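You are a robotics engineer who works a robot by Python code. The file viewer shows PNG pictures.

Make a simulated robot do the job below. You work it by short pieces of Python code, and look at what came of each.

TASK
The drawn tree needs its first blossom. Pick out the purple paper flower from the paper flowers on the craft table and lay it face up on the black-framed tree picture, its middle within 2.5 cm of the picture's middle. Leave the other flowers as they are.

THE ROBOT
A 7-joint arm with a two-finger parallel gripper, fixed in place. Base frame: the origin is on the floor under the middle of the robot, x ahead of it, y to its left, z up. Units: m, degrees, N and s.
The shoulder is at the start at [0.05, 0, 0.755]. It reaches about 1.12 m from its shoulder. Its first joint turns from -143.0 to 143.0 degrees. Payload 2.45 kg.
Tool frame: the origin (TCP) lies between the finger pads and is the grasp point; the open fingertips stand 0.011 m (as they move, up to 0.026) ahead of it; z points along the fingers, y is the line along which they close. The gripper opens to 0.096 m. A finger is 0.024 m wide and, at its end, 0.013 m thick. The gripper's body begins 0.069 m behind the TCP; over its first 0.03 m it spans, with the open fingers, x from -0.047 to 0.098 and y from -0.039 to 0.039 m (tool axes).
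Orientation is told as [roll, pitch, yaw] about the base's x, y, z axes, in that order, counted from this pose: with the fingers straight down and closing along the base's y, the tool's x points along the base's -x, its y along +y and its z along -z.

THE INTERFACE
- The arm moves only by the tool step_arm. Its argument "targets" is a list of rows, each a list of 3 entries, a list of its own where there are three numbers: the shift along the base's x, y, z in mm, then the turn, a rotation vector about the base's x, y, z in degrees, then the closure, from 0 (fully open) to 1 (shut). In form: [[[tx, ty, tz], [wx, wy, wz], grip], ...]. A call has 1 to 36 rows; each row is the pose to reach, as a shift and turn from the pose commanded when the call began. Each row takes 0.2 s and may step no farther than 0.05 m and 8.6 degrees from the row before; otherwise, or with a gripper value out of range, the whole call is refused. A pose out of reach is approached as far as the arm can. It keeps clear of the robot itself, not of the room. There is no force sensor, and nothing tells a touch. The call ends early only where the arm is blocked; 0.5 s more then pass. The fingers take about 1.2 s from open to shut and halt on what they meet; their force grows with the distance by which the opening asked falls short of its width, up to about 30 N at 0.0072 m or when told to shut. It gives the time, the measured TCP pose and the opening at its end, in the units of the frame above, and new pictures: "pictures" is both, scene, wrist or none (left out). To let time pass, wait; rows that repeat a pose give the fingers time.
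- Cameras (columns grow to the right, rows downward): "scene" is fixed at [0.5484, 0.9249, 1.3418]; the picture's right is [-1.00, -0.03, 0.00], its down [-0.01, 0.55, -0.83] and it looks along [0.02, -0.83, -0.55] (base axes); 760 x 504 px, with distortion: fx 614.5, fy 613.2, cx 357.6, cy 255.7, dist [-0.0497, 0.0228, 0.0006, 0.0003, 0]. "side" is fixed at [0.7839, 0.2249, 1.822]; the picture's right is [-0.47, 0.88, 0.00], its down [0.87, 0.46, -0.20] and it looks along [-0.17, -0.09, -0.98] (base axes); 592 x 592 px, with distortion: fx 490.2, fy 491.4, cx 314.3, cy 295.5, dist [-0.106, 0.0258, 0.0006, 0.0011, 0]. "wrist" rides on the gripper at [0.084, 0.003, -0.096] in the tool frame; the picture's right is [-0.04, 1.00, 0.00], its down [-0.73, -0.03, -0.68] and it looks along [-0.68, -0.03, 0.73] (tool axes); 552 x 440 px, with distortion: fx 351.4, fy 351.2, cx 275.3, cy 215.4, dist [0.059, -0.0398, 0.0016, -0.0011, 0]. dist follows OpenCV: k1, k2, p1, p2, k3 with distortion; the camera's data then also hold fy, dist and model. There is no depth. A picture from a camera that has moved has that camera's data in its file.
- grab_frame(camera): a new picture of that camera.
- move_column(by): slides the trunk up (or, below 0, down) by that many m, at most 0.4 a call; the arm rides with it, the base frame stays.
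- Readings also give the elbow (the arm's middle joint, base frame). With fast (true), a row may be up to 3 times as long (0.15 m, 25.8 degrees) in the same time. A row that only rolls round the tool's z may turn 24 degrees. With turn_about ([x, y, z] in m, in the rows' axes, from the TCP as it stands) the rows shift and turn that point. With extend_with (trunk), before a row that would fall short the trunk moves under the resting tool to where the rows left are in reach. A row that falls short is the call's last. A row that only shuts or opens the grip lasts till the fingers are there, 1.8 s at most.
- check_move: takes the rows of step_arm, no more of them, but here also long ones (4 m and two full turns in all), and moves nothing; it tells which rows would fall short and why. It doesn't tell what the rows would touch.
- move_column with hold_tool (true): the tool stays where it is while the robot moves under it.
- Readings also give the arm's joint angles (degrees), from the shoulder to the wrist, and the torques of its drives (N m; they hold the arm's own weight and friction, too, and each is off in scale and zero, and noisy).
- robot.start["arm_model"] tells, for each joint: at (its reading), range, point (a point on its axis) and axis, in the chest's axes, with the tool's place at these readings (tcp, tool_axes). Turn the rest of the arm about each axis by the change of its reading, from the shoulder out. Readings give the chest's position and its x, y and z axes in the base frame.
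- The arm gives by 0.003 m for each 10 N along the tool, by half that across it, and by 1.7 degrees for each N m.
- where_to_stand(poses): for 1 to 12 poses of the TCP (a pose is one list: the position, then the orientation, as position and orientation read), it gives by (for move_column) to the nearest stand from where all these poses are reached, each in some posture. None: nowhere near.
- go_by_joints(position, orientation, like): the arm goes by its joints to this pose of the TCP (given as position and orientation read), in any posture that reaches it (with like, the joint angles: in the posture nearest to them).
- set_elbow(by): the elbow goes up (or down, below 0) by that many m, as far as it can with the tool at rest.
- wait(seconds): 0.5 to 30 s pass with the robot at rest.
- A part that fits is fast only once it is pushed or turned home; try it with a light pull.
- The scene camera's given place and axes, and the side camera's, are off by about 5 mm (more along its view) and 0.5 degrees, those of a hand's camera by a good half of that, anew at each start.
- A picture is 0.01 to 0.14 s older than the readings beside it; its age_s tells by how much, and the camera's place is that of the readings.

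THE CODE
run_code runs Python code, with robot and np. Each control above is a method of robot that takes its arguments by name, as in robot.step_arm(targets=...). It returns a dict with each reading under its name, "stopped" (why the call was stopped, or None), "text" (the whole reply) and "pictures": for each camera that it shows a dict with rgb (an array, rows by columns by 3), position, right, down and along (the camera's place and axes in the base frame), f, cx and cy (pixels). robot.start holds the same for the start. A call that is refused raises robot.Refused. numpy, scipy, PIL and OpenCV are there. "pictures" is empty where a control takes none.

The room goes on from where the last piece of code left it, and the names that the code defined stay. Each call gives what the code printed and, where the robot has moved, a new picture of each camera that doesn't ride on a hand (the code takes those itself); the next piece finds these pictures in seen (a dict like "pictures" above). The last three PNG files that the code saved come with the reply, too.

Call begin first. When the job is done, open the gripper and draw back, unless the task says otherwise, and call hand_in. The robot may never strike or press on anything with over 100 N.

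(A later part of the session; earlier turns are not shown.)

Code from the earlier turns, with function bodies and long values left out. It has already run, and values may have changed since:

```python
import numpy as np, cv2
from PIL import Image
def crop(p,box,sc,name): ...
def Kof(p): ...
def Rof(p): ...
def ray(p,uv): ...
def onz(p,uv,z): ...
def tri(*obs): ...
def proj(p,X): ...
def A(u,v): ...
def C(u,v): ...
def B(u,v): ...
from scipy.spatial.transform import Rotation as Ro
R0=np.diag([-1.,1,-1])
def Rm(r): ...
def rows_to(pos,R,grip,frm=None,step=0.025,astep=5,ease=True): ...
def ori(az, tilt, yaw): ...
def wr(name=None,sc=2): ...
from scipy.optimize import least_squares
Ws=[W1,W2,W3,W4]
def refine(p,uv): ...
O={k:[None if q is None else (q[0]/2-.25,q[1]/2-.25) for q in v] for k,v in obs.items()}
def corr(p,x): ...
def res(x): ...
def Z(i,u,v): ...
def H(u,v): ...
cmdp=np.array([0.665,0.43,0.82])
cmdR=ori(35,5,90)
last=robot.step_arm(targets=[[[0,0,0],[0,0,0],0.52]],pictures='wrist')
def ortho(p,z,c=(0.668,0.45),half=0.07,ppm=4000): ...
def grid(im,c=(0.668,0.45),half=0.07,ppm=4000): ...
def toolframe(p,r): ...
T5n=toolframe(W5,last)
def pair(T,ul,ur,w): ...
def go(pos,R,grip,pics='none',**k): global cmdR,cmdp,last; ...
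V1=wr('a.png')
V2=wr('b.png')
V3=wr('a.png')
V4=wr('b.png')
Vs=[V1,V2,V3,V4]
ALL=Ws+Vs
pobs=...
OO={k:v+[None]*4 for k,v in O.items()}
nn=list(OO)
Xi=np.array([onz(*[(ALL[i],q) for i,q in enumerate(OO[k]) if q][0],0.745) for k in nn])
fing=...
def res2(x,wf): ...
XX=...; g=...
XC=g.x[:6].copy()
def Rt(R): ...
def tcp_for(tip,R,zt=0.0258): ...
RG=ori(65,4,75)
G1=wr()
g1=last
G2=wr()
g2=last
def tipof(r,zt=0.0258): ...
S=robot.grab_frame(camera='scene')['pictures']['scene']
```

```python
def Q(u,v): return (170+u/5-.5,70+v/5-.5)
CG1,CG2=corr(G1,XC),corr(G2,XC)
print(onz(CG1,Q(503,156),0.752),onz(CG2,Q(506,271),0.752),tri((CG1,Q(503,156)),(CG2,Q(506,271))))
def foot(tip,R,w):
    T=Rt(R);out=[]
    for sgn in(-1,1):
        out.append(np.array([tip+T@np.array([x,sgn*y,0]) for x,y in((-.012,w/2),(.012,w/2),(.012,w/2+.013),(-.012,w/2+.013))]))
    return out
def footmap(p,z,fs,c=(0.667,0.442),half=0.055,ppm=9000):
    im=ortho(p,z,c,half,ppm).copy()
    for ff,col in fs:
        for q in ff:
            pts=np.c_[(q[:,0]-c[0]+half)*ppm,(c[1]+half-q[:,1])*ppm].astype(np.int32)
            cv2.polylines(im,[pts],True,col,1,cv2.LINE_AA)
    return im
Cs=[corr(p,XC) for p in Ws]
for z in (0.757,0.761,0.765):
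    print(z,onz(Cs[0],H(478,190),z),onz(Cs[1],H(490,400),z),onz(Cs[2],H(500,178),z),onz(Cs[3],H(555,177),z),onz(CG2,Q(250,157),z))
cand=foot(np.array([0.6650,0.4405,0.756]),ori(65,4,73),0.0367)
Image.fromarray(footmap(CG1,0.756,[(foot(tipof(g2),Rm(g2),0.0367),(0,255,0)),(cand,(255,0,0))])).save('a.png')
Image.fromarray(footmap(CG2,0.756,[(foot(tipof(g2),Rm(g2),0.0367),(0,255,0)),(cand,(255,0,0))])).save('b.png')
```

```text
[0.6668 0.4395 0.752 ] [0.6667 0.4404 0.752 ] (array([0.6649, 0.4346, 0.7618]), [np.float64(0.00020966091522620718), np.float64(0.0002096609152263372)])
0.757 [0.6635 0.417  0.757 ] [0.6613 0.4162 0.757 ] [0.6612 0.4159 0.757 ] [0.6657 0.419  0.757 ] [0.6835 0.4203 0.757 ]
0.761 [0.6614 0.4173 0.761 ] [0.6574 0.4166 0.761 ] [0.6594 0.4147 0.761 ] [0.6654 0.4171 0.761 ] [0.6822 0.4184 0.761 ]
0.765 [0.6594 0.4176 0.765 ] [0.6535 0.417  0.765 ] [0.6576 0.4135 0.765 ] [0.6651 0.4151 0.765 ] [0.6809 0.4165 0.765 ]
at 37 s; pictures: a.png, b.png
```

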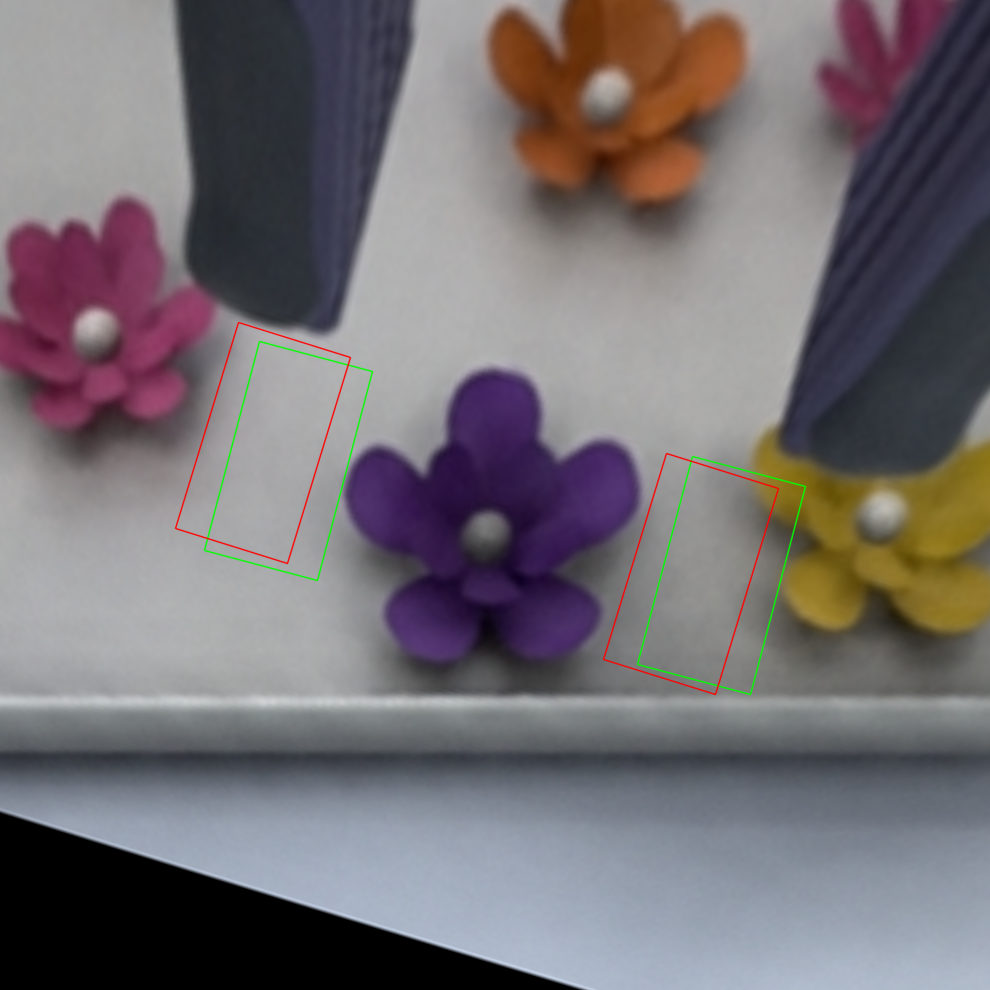

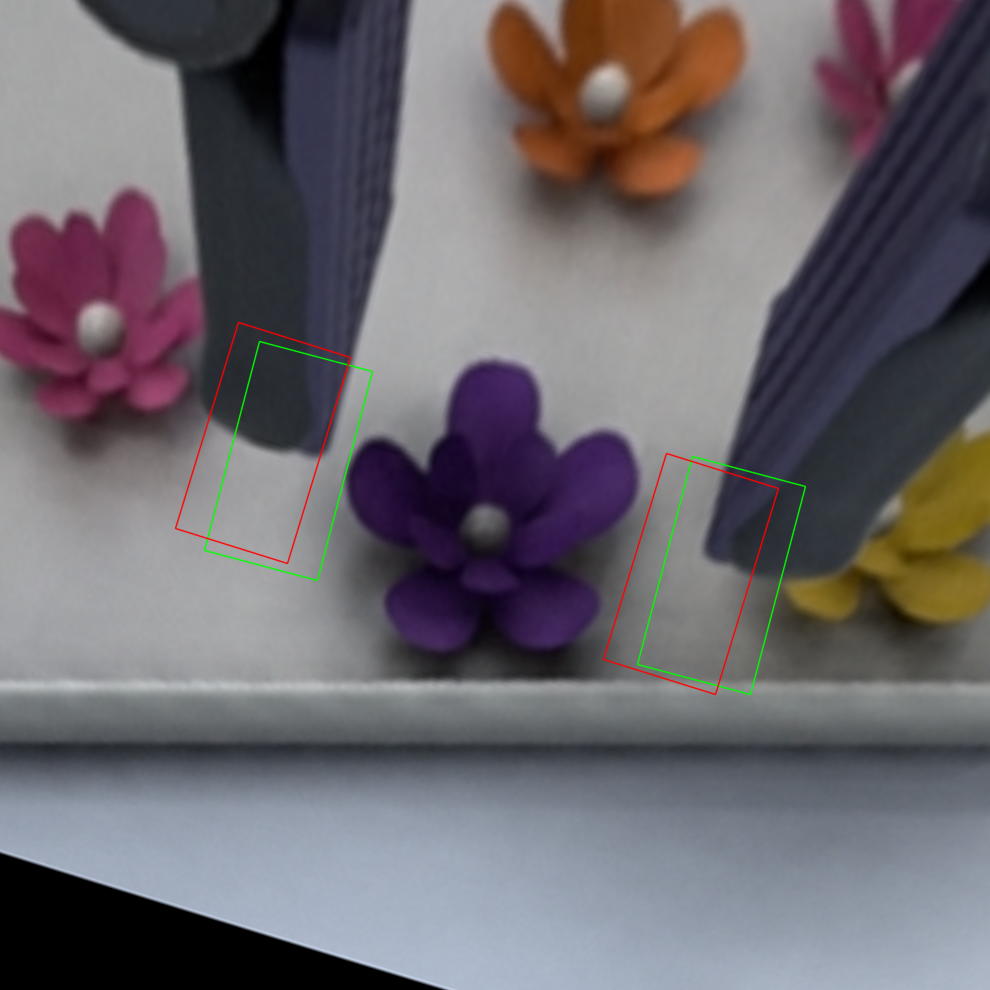

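```python
RG=ori(65,4,72)
def servo(tip,R,grip,n=3,tol=0.0005,step=0.004):
    # command relative to the measured tip position
    for i in range(n):
        e=np.array(tip)-tipof(last)
        if i and np.abs(e).max()<tol: break
        # keep the tip fixed under a change of the commanded turn
        dp=-(Rt(R)[:,2]-Rt(cmdR)[:,2])*0.0258
        go(cmdp+e*(1 if i==0 else 0.7)+dp,R,grip,step=step)
    print('tip',tipof(last))
GR=0.638
servo([0.6647,0.4399,0.775],RG,GR)
servo([0.6647,0.4399,0.765],RG,GR)
def look(tag=''):
    G=wr();CG=corr(G,XC)
    crop(G,(170,70,380,230),5,'a.png')
    Image.fromarray(footmap(CG,0.757,[(foot(tipof(last),Rm(last),last['grip_width']),(0,255,0))])).save('b.png')
    S=robot.grab_frame(camera='scene')['pictures']['scene'];crop(S,(200,380,330,480),8,'c.png')
    return G
G3=look();g3=last
```

```text
None [0.6615, 0.4383, 0.7999] [-0.6, -3.8, 72.2] 0.0352 [-28.0, 31.2, -4.7, -0.2, 1.2, 28.0, -34.9]
None [0.6634, 0.4383, 0.8001] [-0.6, -3.8, 72.2] 0.0352 [-28.0, 31.2, -4.6, -0.4, 1.1, 28.2, -35.1]
None [0.6648, 0.4389, 0.8012] [-0.6, -3.8, 72.2] 0.0352 [-28.0, 31.4, -4.6, -0.7, 1.1, 28.4, -35.1]
tip [0.6656 0.4404 0.7755]
None [0.6654, 0.4373, 0.79] [-0.5, -3.8, 72.2] 0.0352 [-28.0, 31.9, -4.6, -0.9, 0.9, 28.3, -35.2]
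None [0.664, 0.437, 0.7918] [-0.6, -3.8, 72.2] 0.0352 [-27.9, 31.6, -4.6, -0.6, 0.9, 28.0, -35.1]
None [0.6645, 0.4401, 0.7895] [-0.6, -3.8, 72.2] 0.0352 [-28.1, 31.8, -4.7, -0.8, 0.9, 28.1, -34.9]
tip [0.6653 0.4416 0.7638]
at 41 s; pictures: scene, side, a.png, b.png, c.png
```

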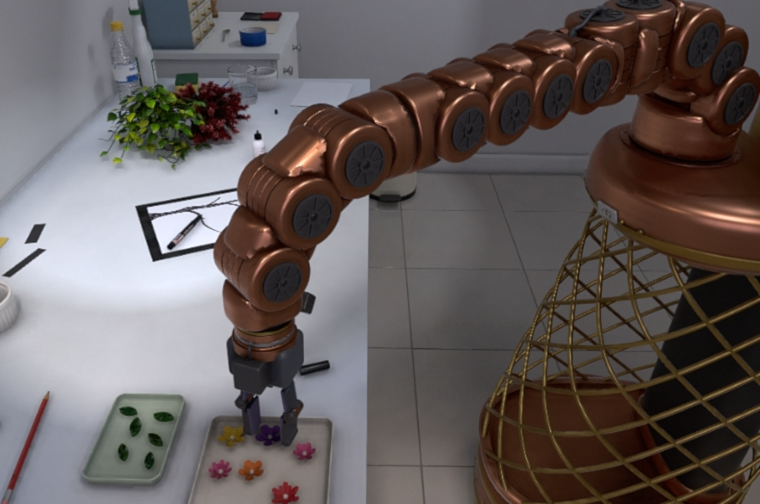

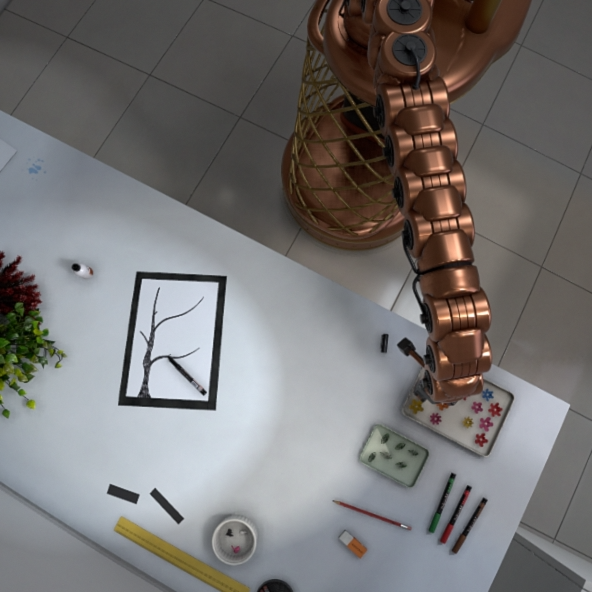

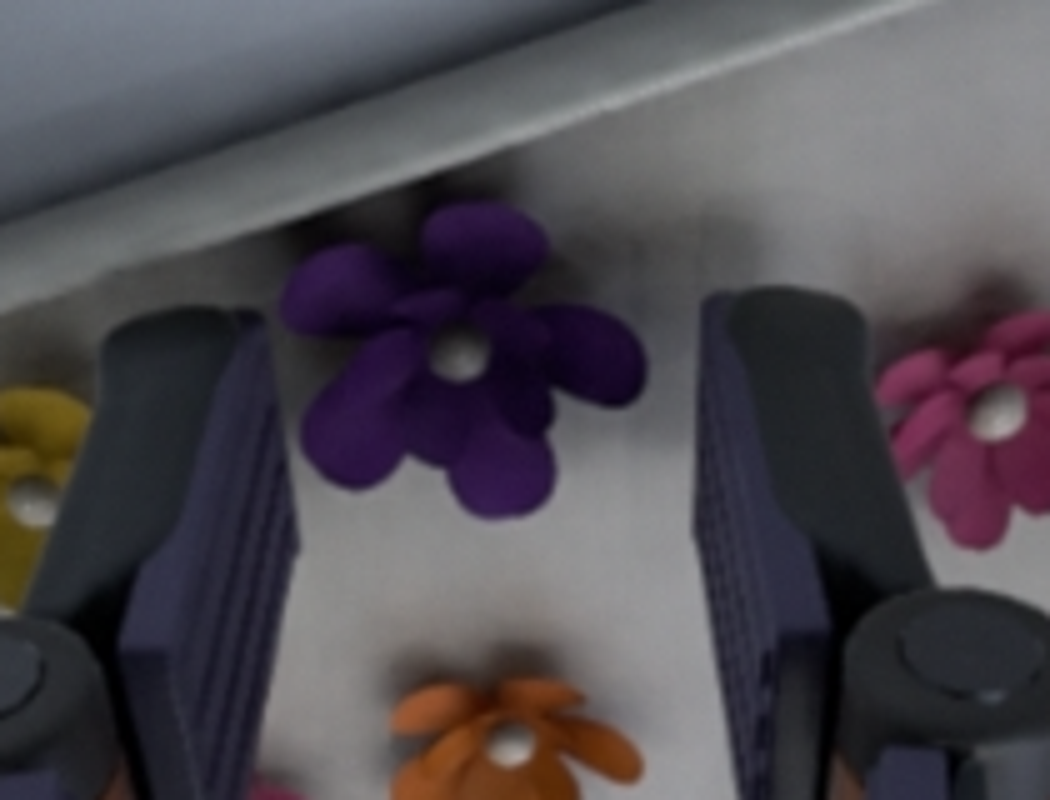

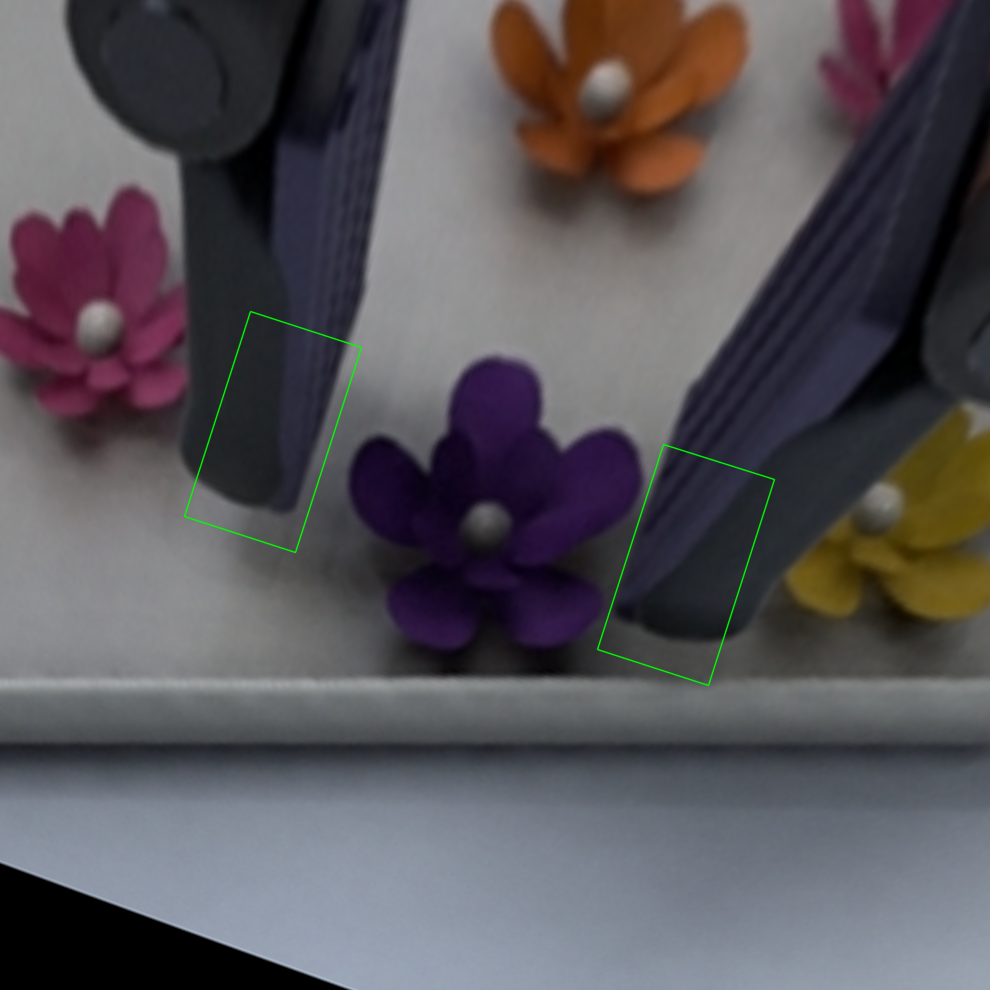

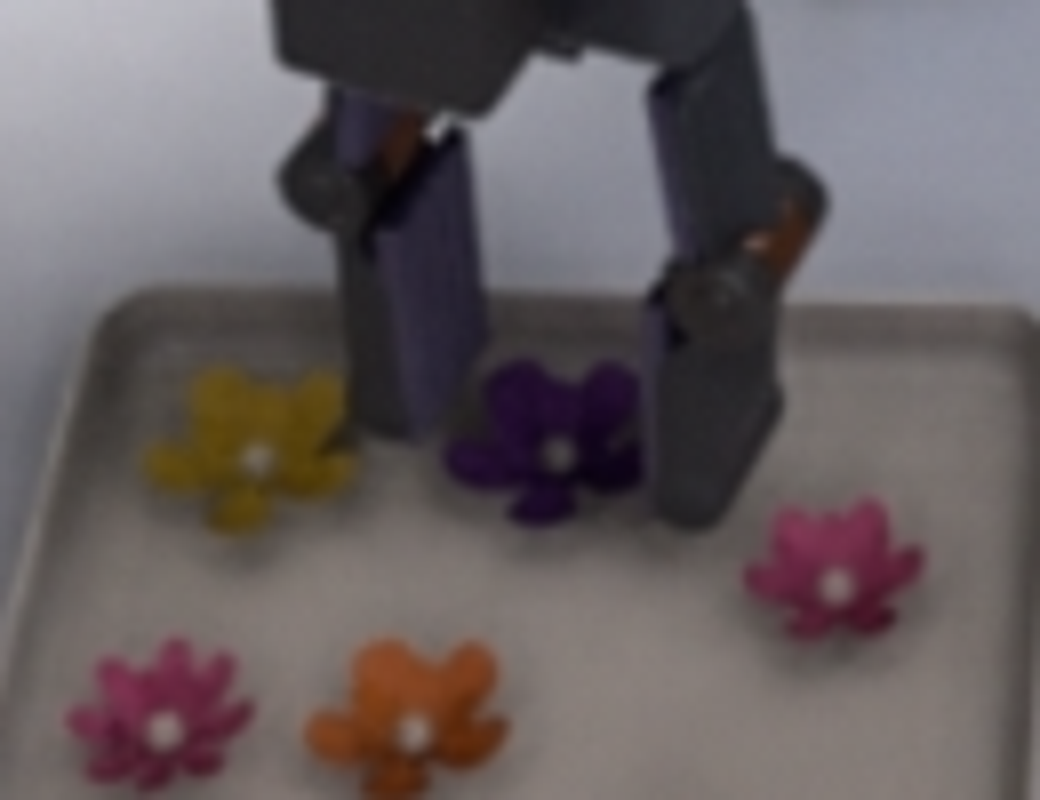

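```python
go(cmdp+[0.0,-0.001,-0.0045],RG,GR,step=0.0012);print(tipof(last))
G4=look();g4=last
```

```text
None [0.6642, 0.4394, 0.7858] [-0.5, -3.8, 72.2] 0.0352 [-28.0, 31.9, -4.7, -0.8, 0.8, 28.0, -35.0]
[0.6649 0.441  0.7601]
at 43 s; pictures: scene, side, a.png, b.png, c.png
```

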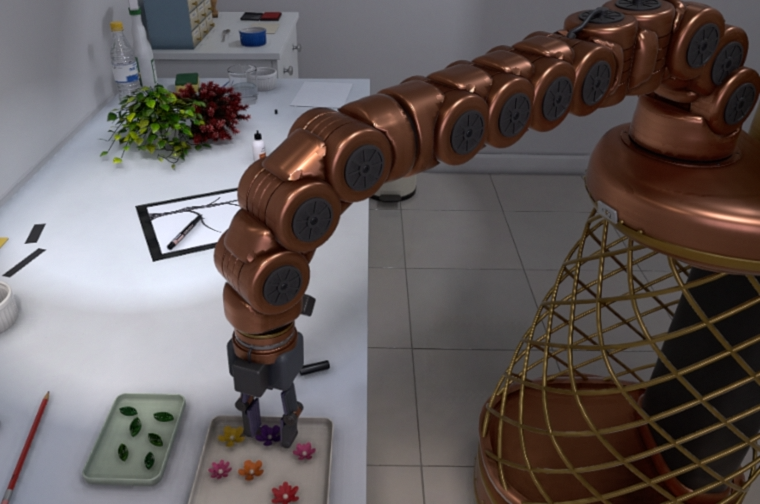

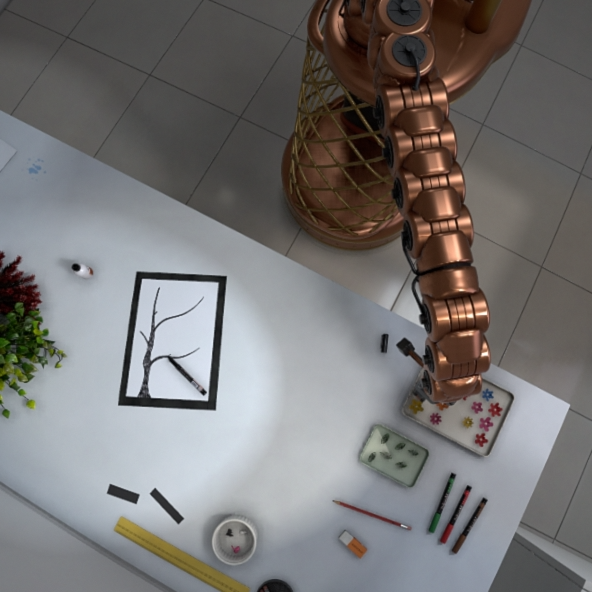

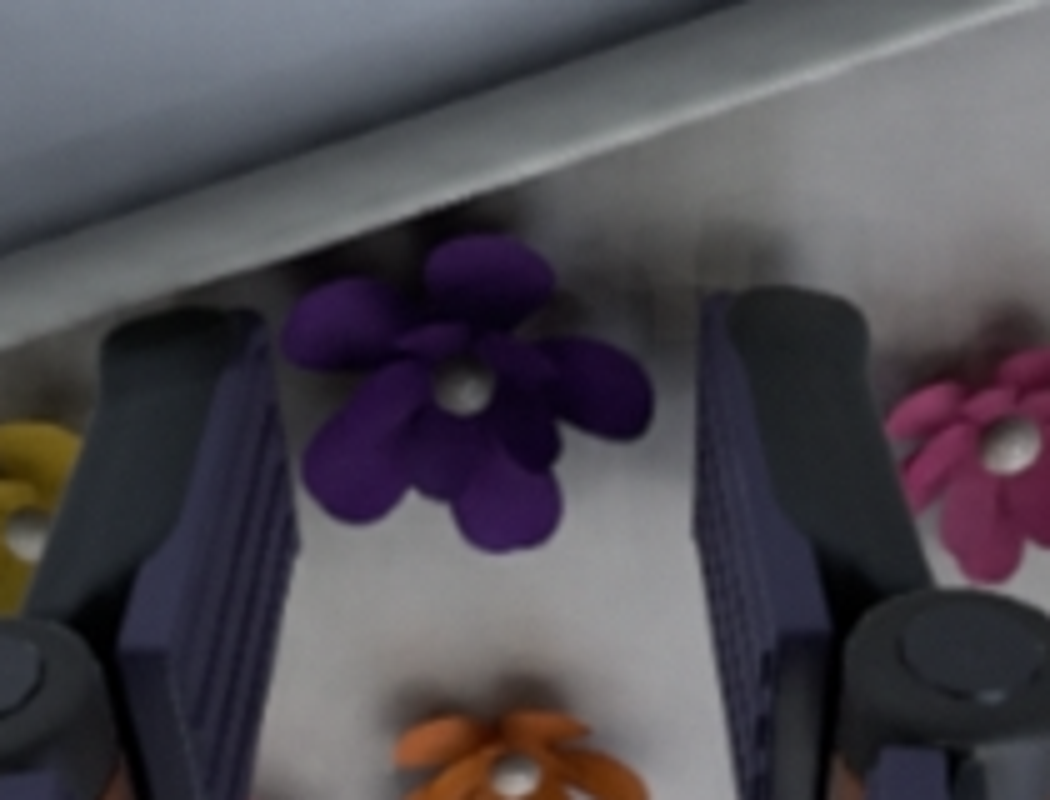

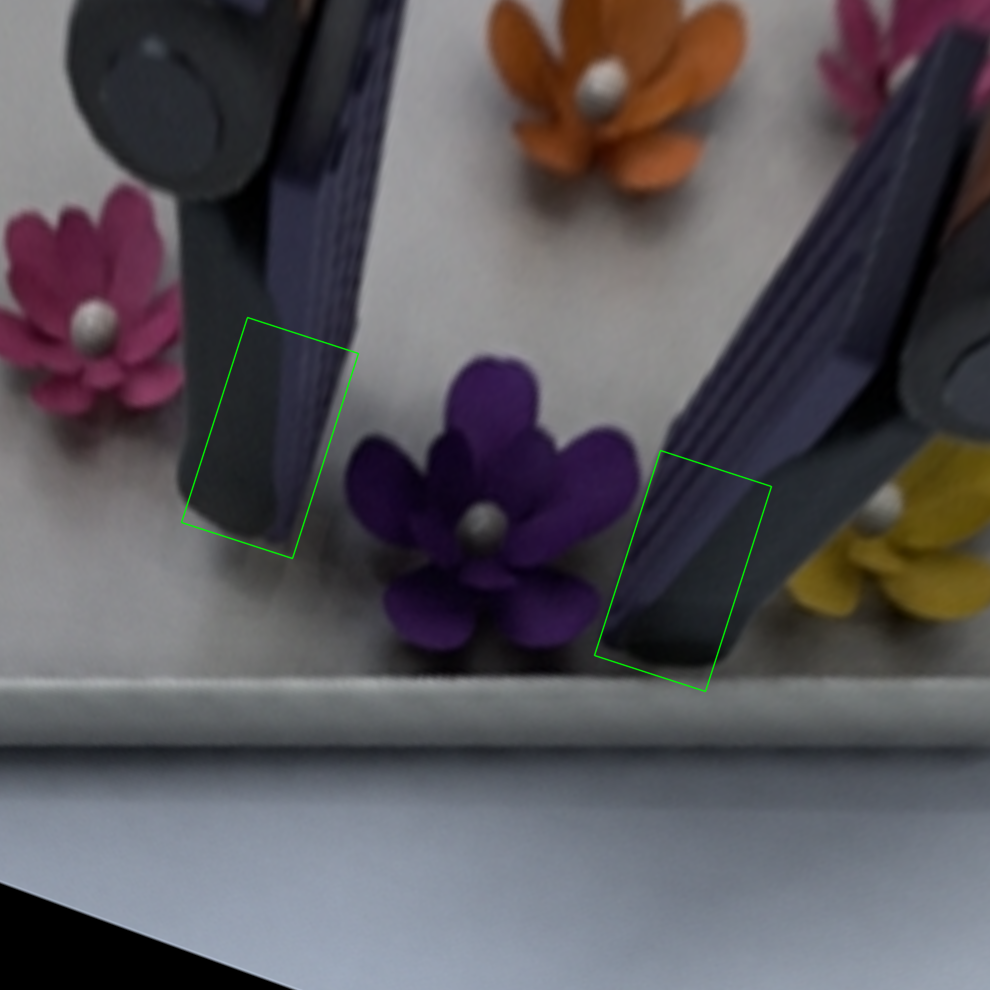

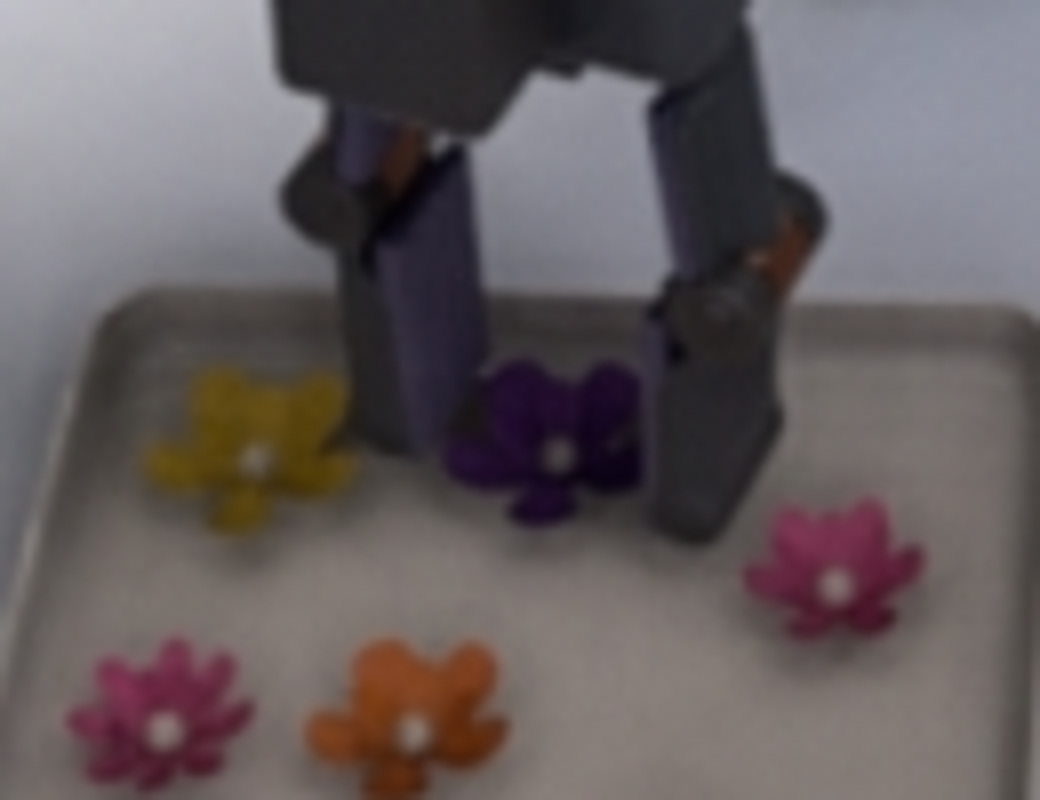

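```python
go(cmdp+[0.0,-0.0005,-0.004],RG,GR,step=0.001);print(tipof(last),last['joint torques'])
G5=look();g5=last
```

```text
None [0.6637, 0.4382, 0.7816] [-0.5, -3.8, 72.2] 0.0352 [-27.9, 31.9, -4.7, -0.6, 0.8, 27.8, -35.0]
[0.6644 0.4398 0.7559] [-0.54, -15.65, -0.02, -5.47, 0.02, -0.14, 0.02]
at 44 s; pictures: scene, side, a.png, b.png, c.png
```

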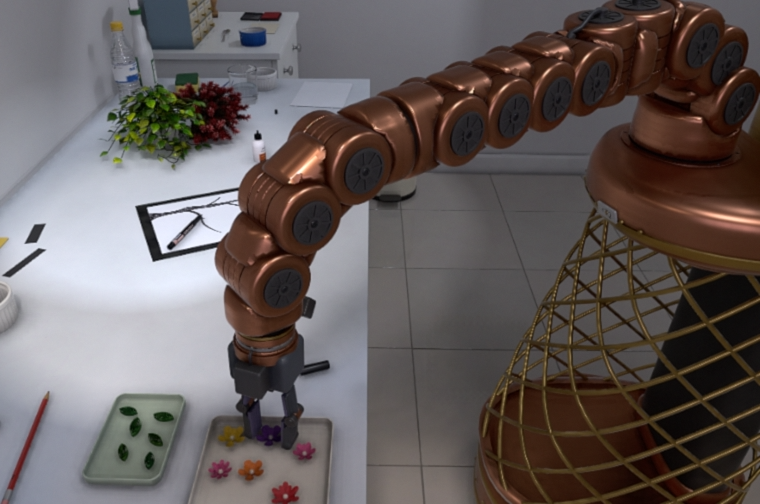

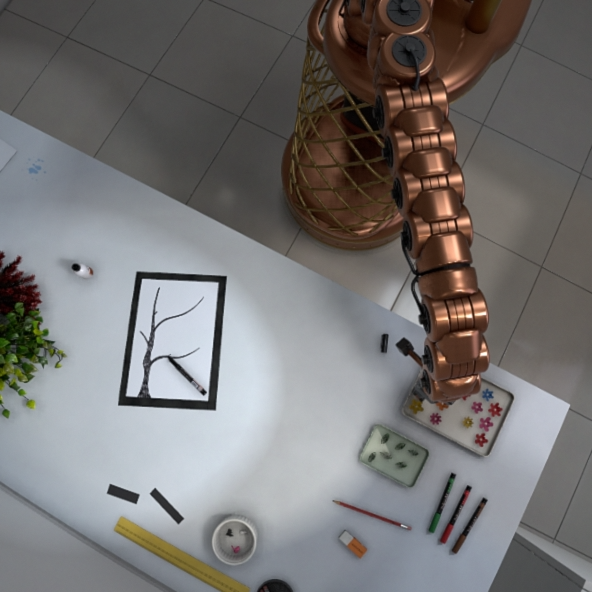

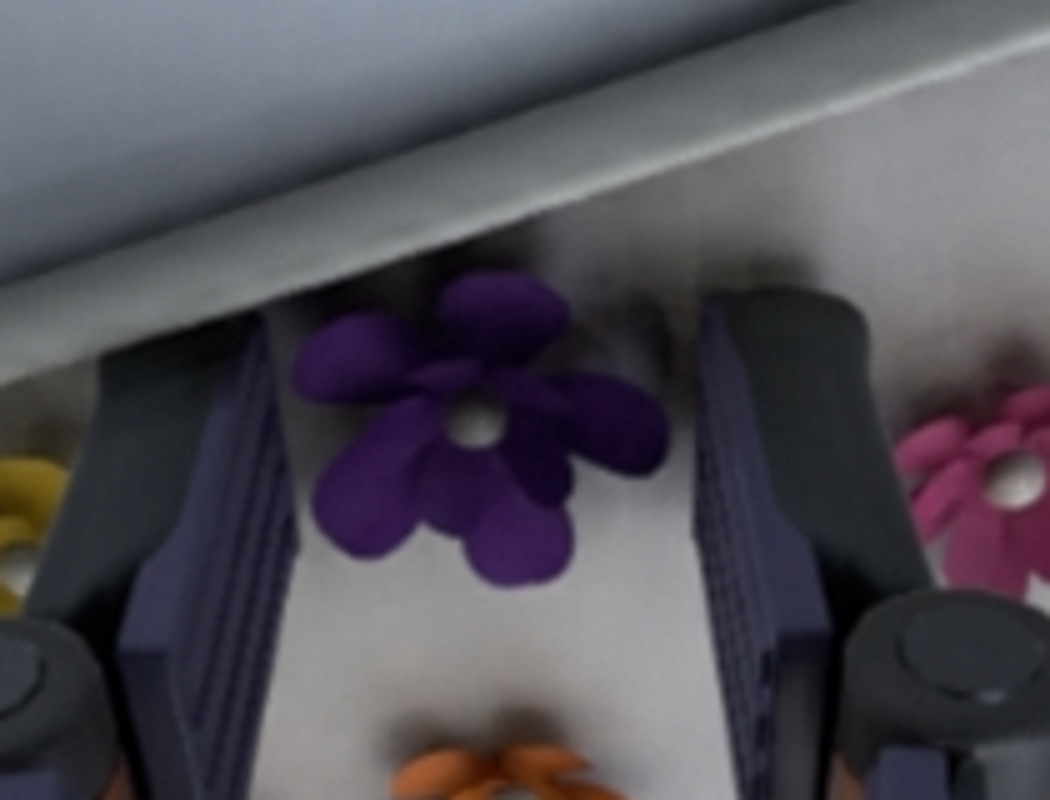

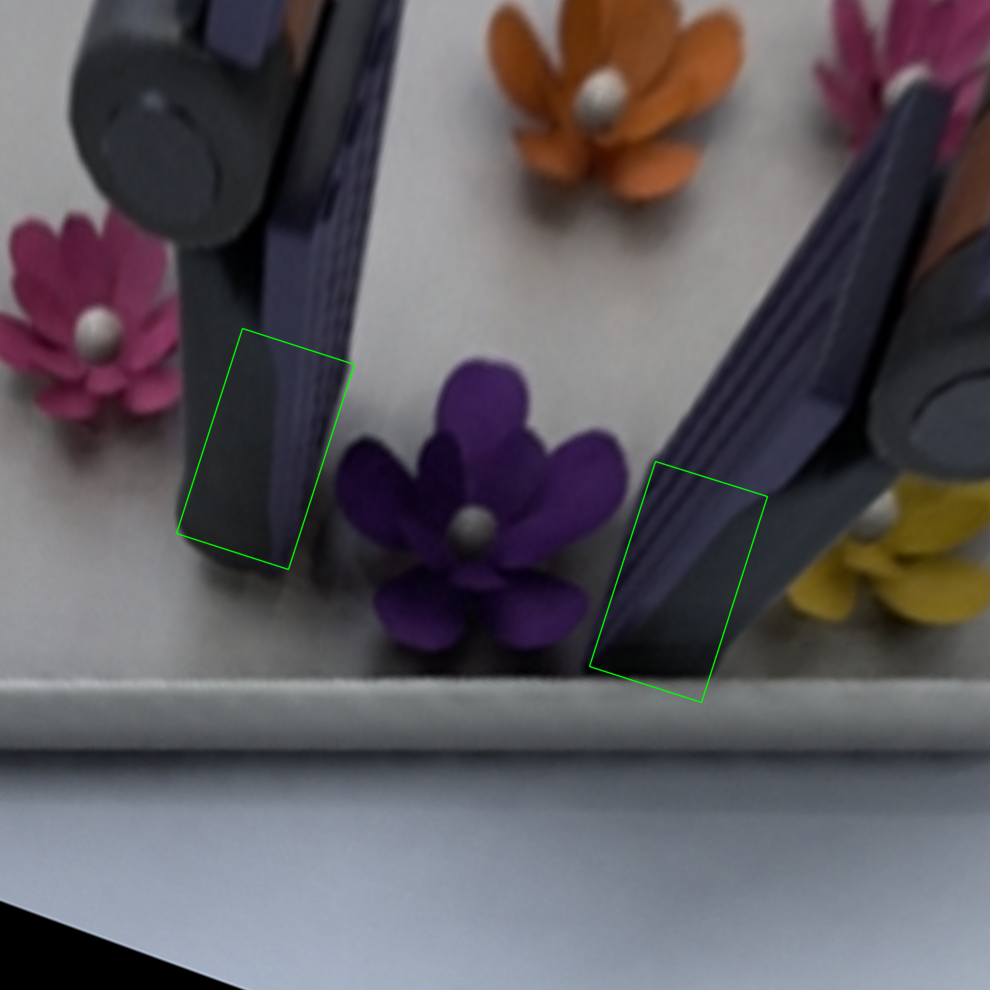

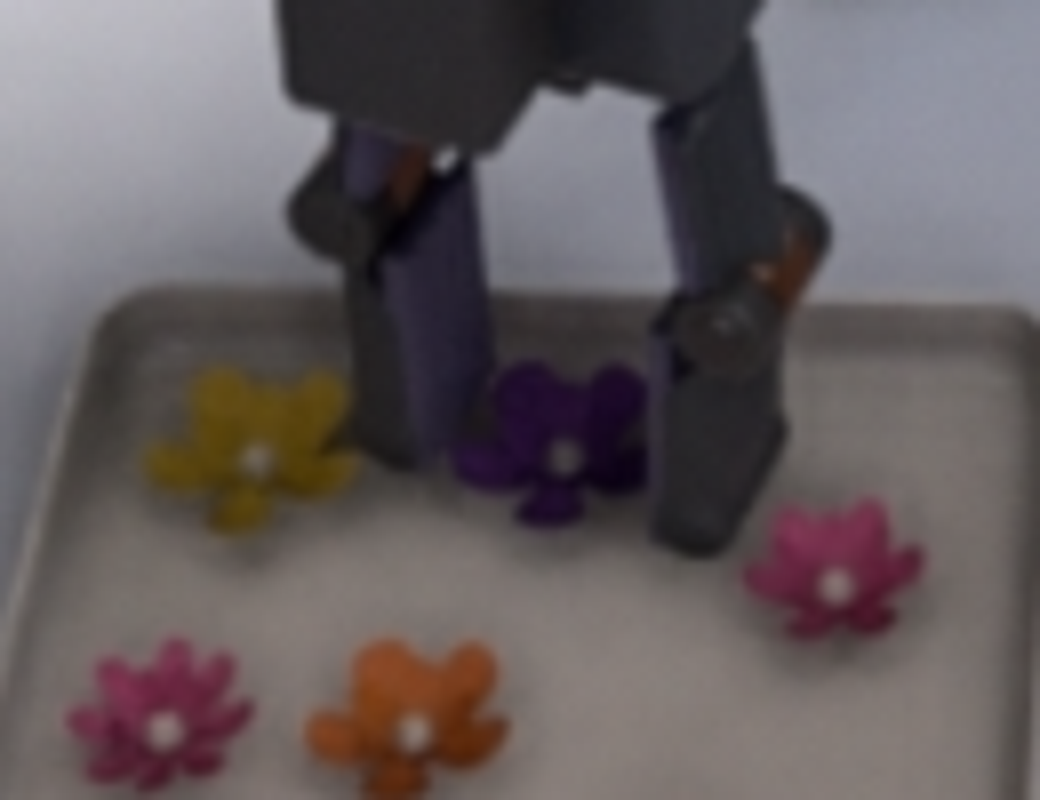

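```python
go(cmdp+[-0.0003,0.0,-0.004],RG,GR,step=0.001);print(tipof(last),last['joint torques'])
G6=look();g6=last
```

```text
None [0.6643, 0.4386, 0.7808] [-0.5, -3.8, 72.2] 0.0352 [-28.0, 32.1, -4.7, -0.9, 0.8, 27.9, -35.0]
[0.665  0.4402 0.7551] [-1.13, -10.71, 0.25, -2.19, 0.06, -0.63, -0.07]
at 45 s; pictures: scene, side, a.png, b.png, c.png
```

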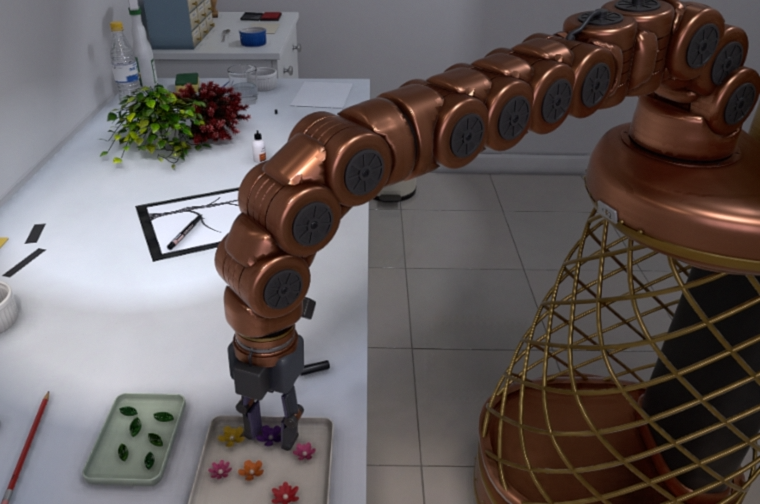

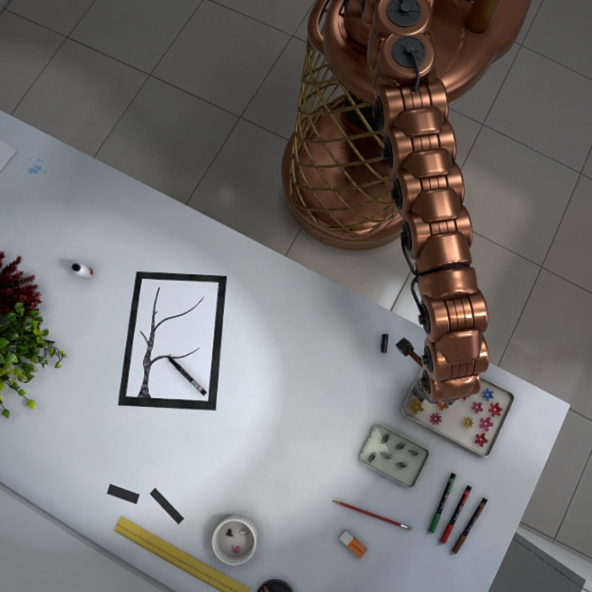

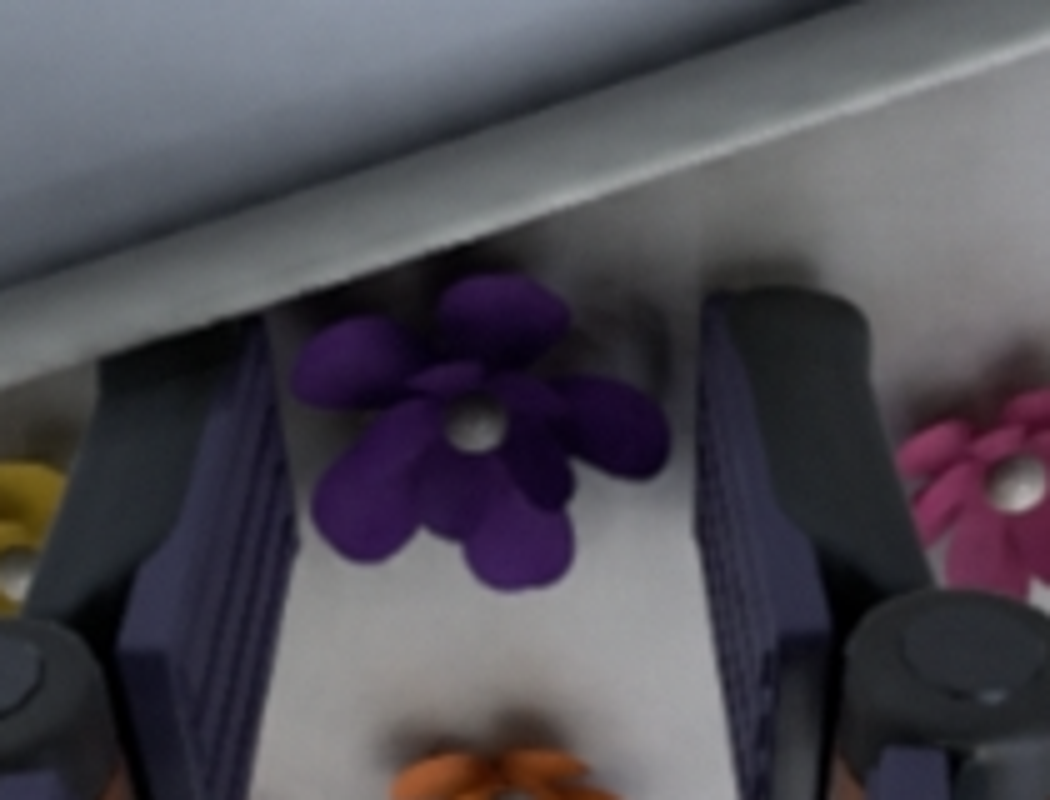

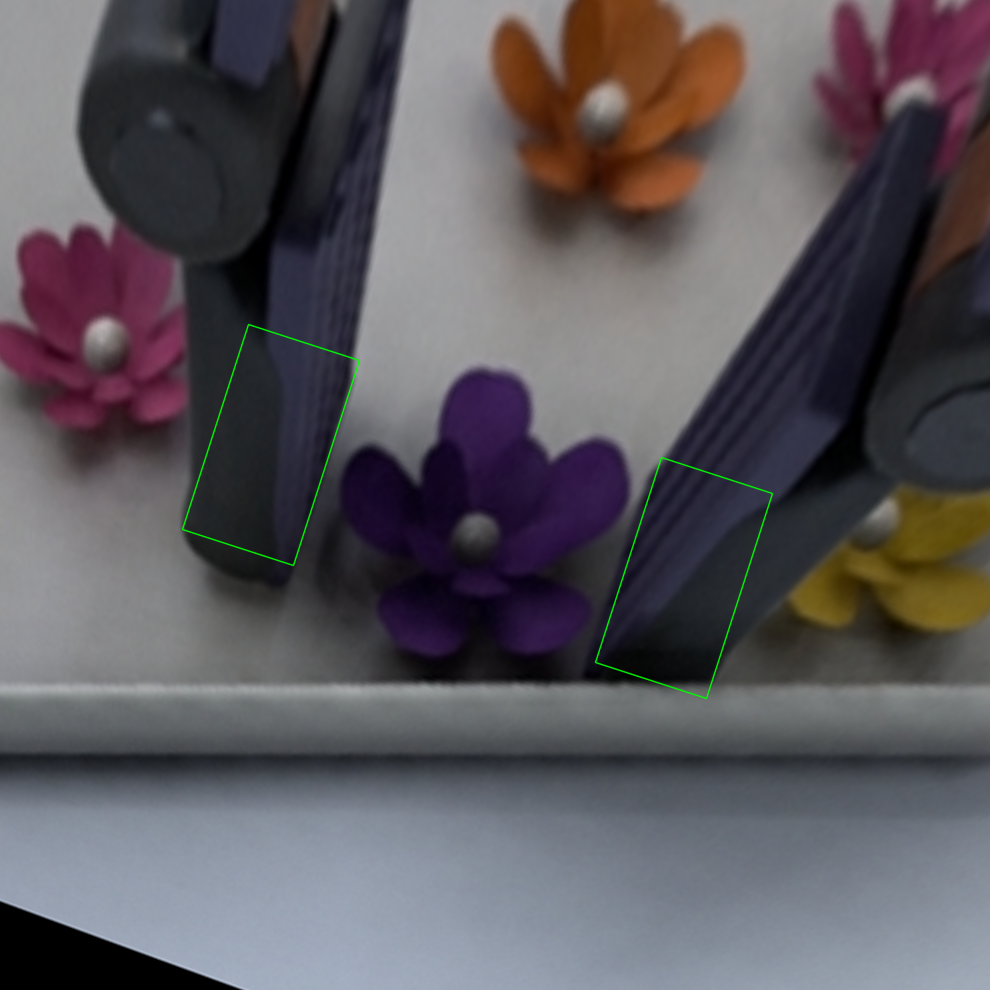

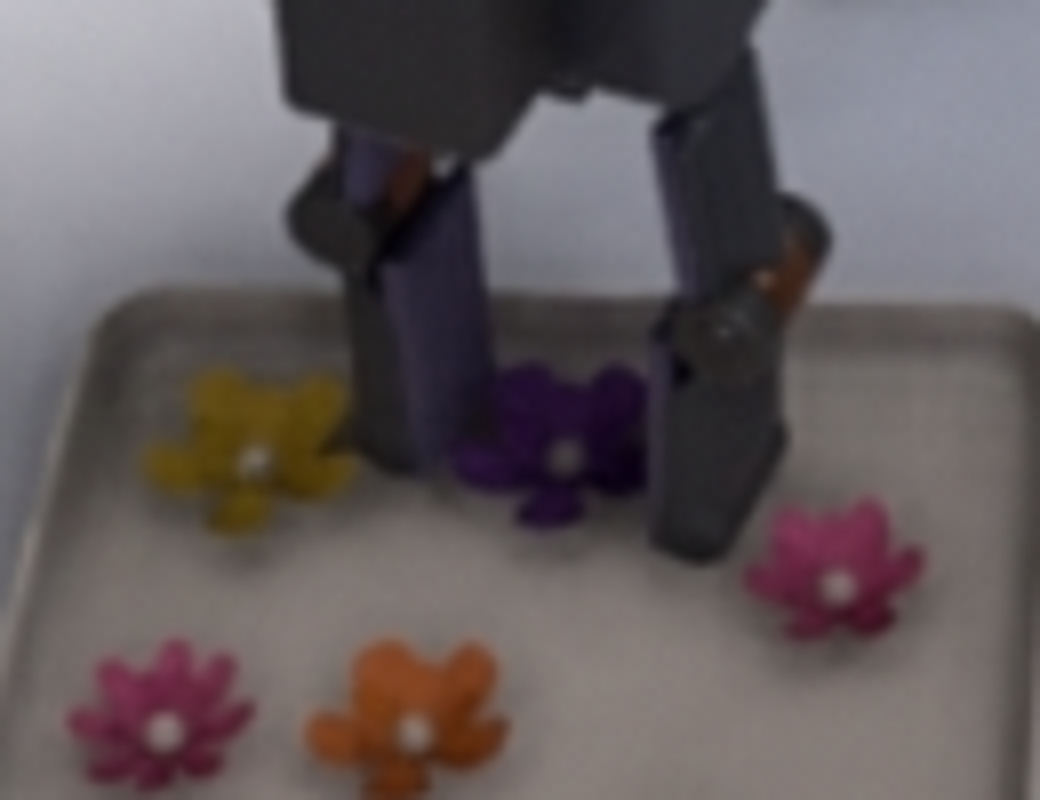

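```python
S6=robot.grab_frame(camera='scene')['pictures']['scene']
go(cmdp+[0,0,0.0035],RG,GR,step=0.001);print(tipof(last),last['joint torques'])
def CC(u,v): return (200+u/8-.5,380+v/8-.5)
def toCC(uv): return (np.array(uv)+.5-[200,380])*8
for r in (g2,g3,g6):
    ff=foot(tipof(r),Rm(r),r['grip_width'])
    print(np.round(ff[0],4).tolist(),np.round(ff[1],4).tolist())
    print(toCC(proj(S6,ff[0])).round(),toCC(proj(S6,ff[1])).round())
for k in ('purple','yellow','pink','orange','mag'):
    print(k,XX[k],toCC(proj(S6,XX[k])).round())
im=np.array(Image.fromarray(S6['rgb']).crop((200,380,330,480)).resize((1040,800),Image.BICUBIC)).astype(float)
Image.fromarray(np.clip(255*(im/150)**0.7,0,255).astype(np.uint8)).save('a.png')
im=np.array(Image.fromarray(G6['rgb']).crop((170,70,380,230)).resize((1050,800),Image.BICUBIC)).astype(float)
Image.fromarray(np.clip(255*(im/180)**0.55,0,255).astype(np.uint8)).save('b.png')
```

```text
None [0.6638, 0.4381, 0.782] [-0.5, -3.8, 72.2] 0.0352 [-27.8, 31.8, -4.7, -0.5, 0.8, 27.7, -35.0]
[0.6645 0.4397 0.7563] [-0.83, -14.02, -0.67, -3.88, 0.01, -0.13, -0.06]
[[0.6889, 0.4463, 0.7785], [0.6828, 0.4232, 0.7768], [0.6954, 0.4198, 0.777], [0.7015, 0.443, 0.7786]] [[0.6534, 0.4557, 0.7781], [0.6473, 0.4326, 0.7765], [0.6347, 0.4359, 0.7763], [0.6409, 0.459, 0.7779]]
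[[390. 403.]
 [458. 290.]
 [378. 271.]
 [308. 382.]] [[623. 462.]
 [686. 346.]
 [768. 366.]
 [707. 483.]]
[[0.6857, 0.4477, 0.7647], [0.6784, 0.4249, 0.7631], [0.6907, 0.4209, 0.7633], [0.6981, 0.4437, 0.7649]] [[0.6522, 0.4584, 0.7644], [0.6449, 0.4356, 0.7628], [0.6325, 0.4396, 0.7626], [0.6398, 0.4624, 0.7642]]
[[419. 473.]
 [494. 361.]
 [417. 338.]
 [341. 449.]] [[636. 539.]
 [706. 425.]
 [786. 448.]
 [718. 564.]]
[[0.6855, 0.4462, 0.756], [0.6781, 0.4234, 0.7544], [0.6905, 0.4194, 0.7545], [0.6978, 0.4422, 0.7561]] [[0.6519, 0.4569, 0.7557], [0.6446, 0.4341, 0.7541], [0.6322, 0.4381, 0.754], [0.6396, 0.4609, 0.7556]]
[[428. 504.]
 [502. 393.]
 [425. 370.]
 [350. 480.]] [[644. 570.]
 [713. 455.]
 [792. 479.]
 [725. 595.]]
purple [0.6667 0.4399 0.752 ] [[562. 492.]]
yellow [0.7119 0.4424 0.7519] [[260. 497.]]
pink [0.6225 0.4631 0.752 ] [[841. 626.]]
orange [0.6804 0.4901 0.752 ] [[415. 771.]]
mag [0.716  0.4908 0.752 ] [[165. 769.]]
at 46 s; pictures: scene, side, a.png, b.png
```

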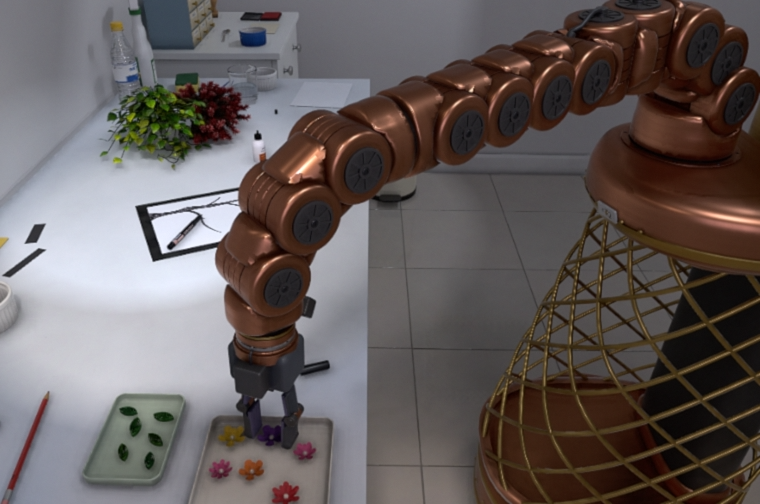

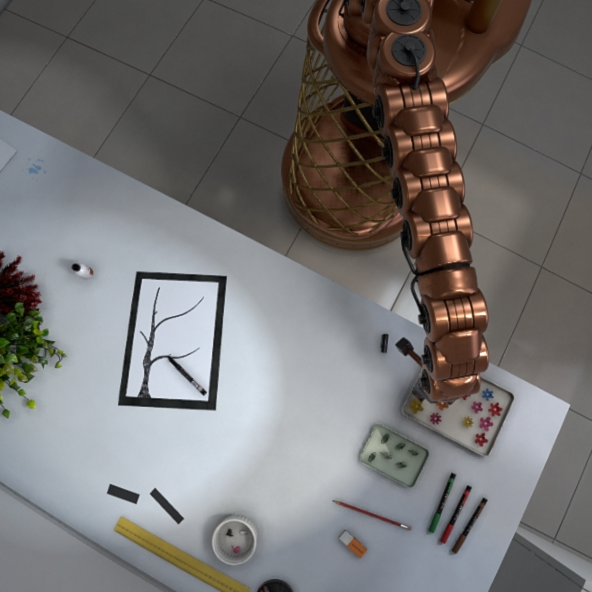

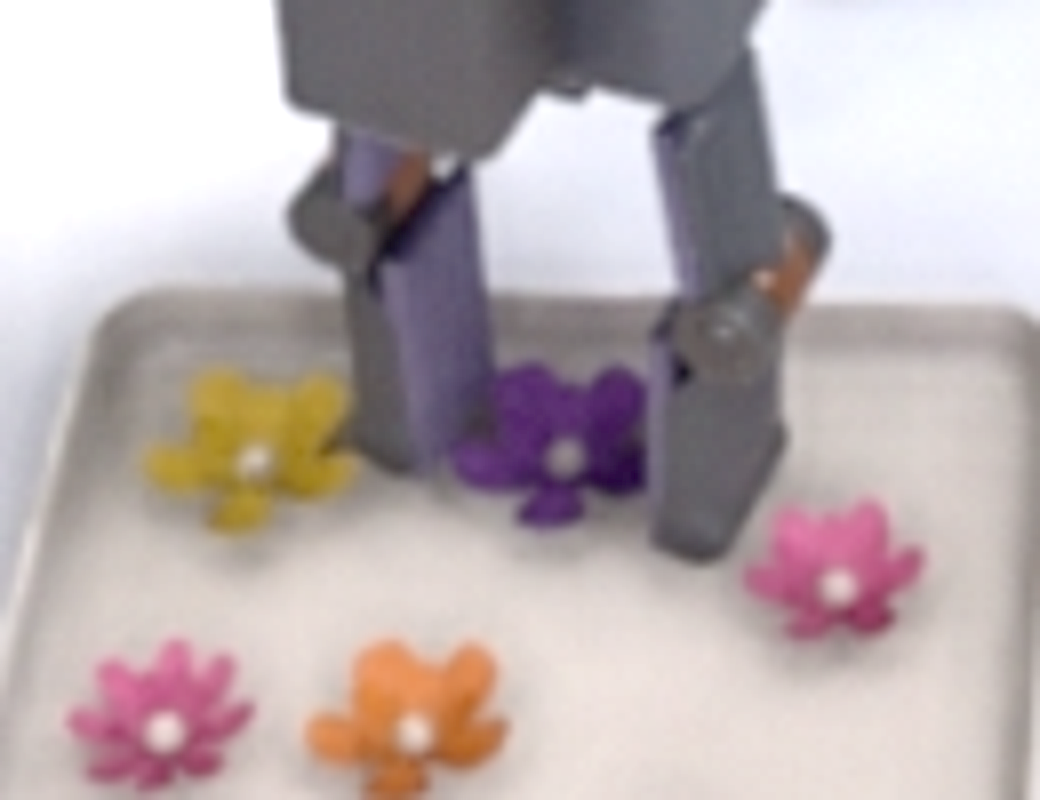

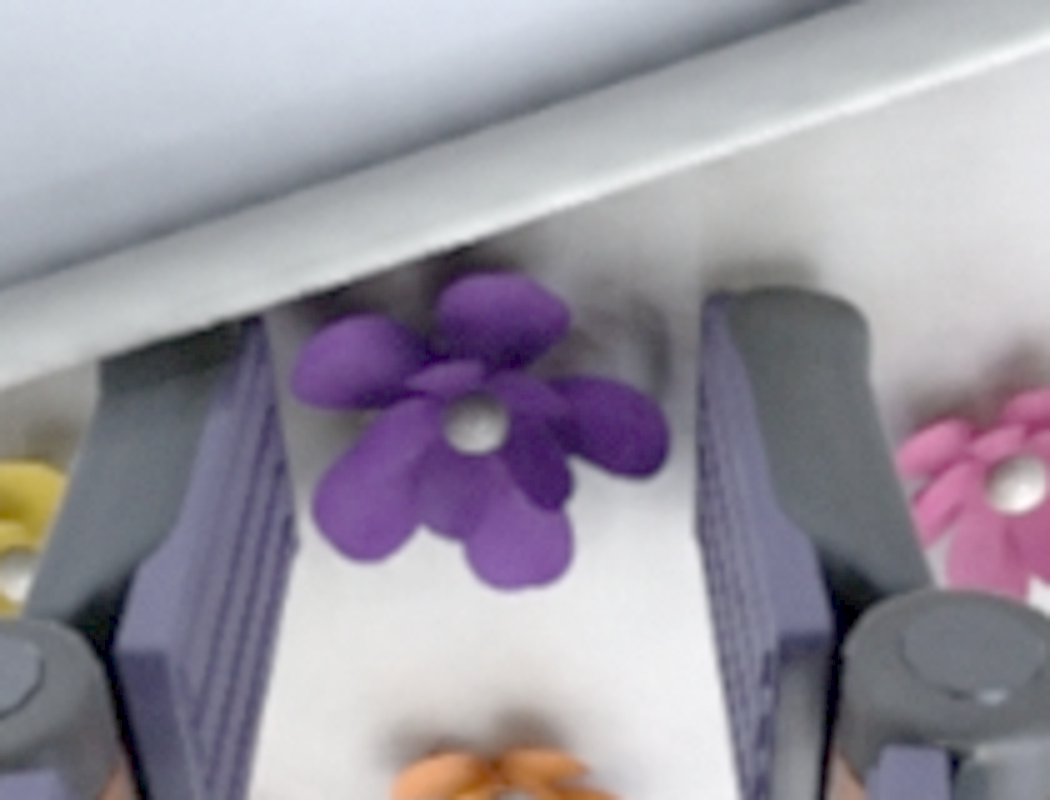

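```python
go(cmdp+[0,0,-0.001],RG,GR,step=0.001);print(tipof(last),last['joint torques'])
GC=0.69
last=robot.step_arm(targets=[[[0,0,0],[0,0,0],GC]]*3,pictures='none');print(last['grip_width'],tipof(last),last['joint torques'])
G7=look();g7=last
```

```text
None [0.6633, 0.4372, 0.7816] [-0.5, -3.8, 72.2] 0.0352 [-27.9, 31.9, -4.7, -0.6, 0.8, 27.7, -35.0]
[0.664  0.4388 0.7559] [-1.31, -12.24, 0.64, -2.14, -0.01, -0.1, -0.04]
0.032 [0.663  0.4396 0.7541] [-0.51, -12.86, 0.05, -3.06, -0.1, -0.55, -0.08]
at 47 s; pictures: scene, side, a.png, b.png, c.png
```

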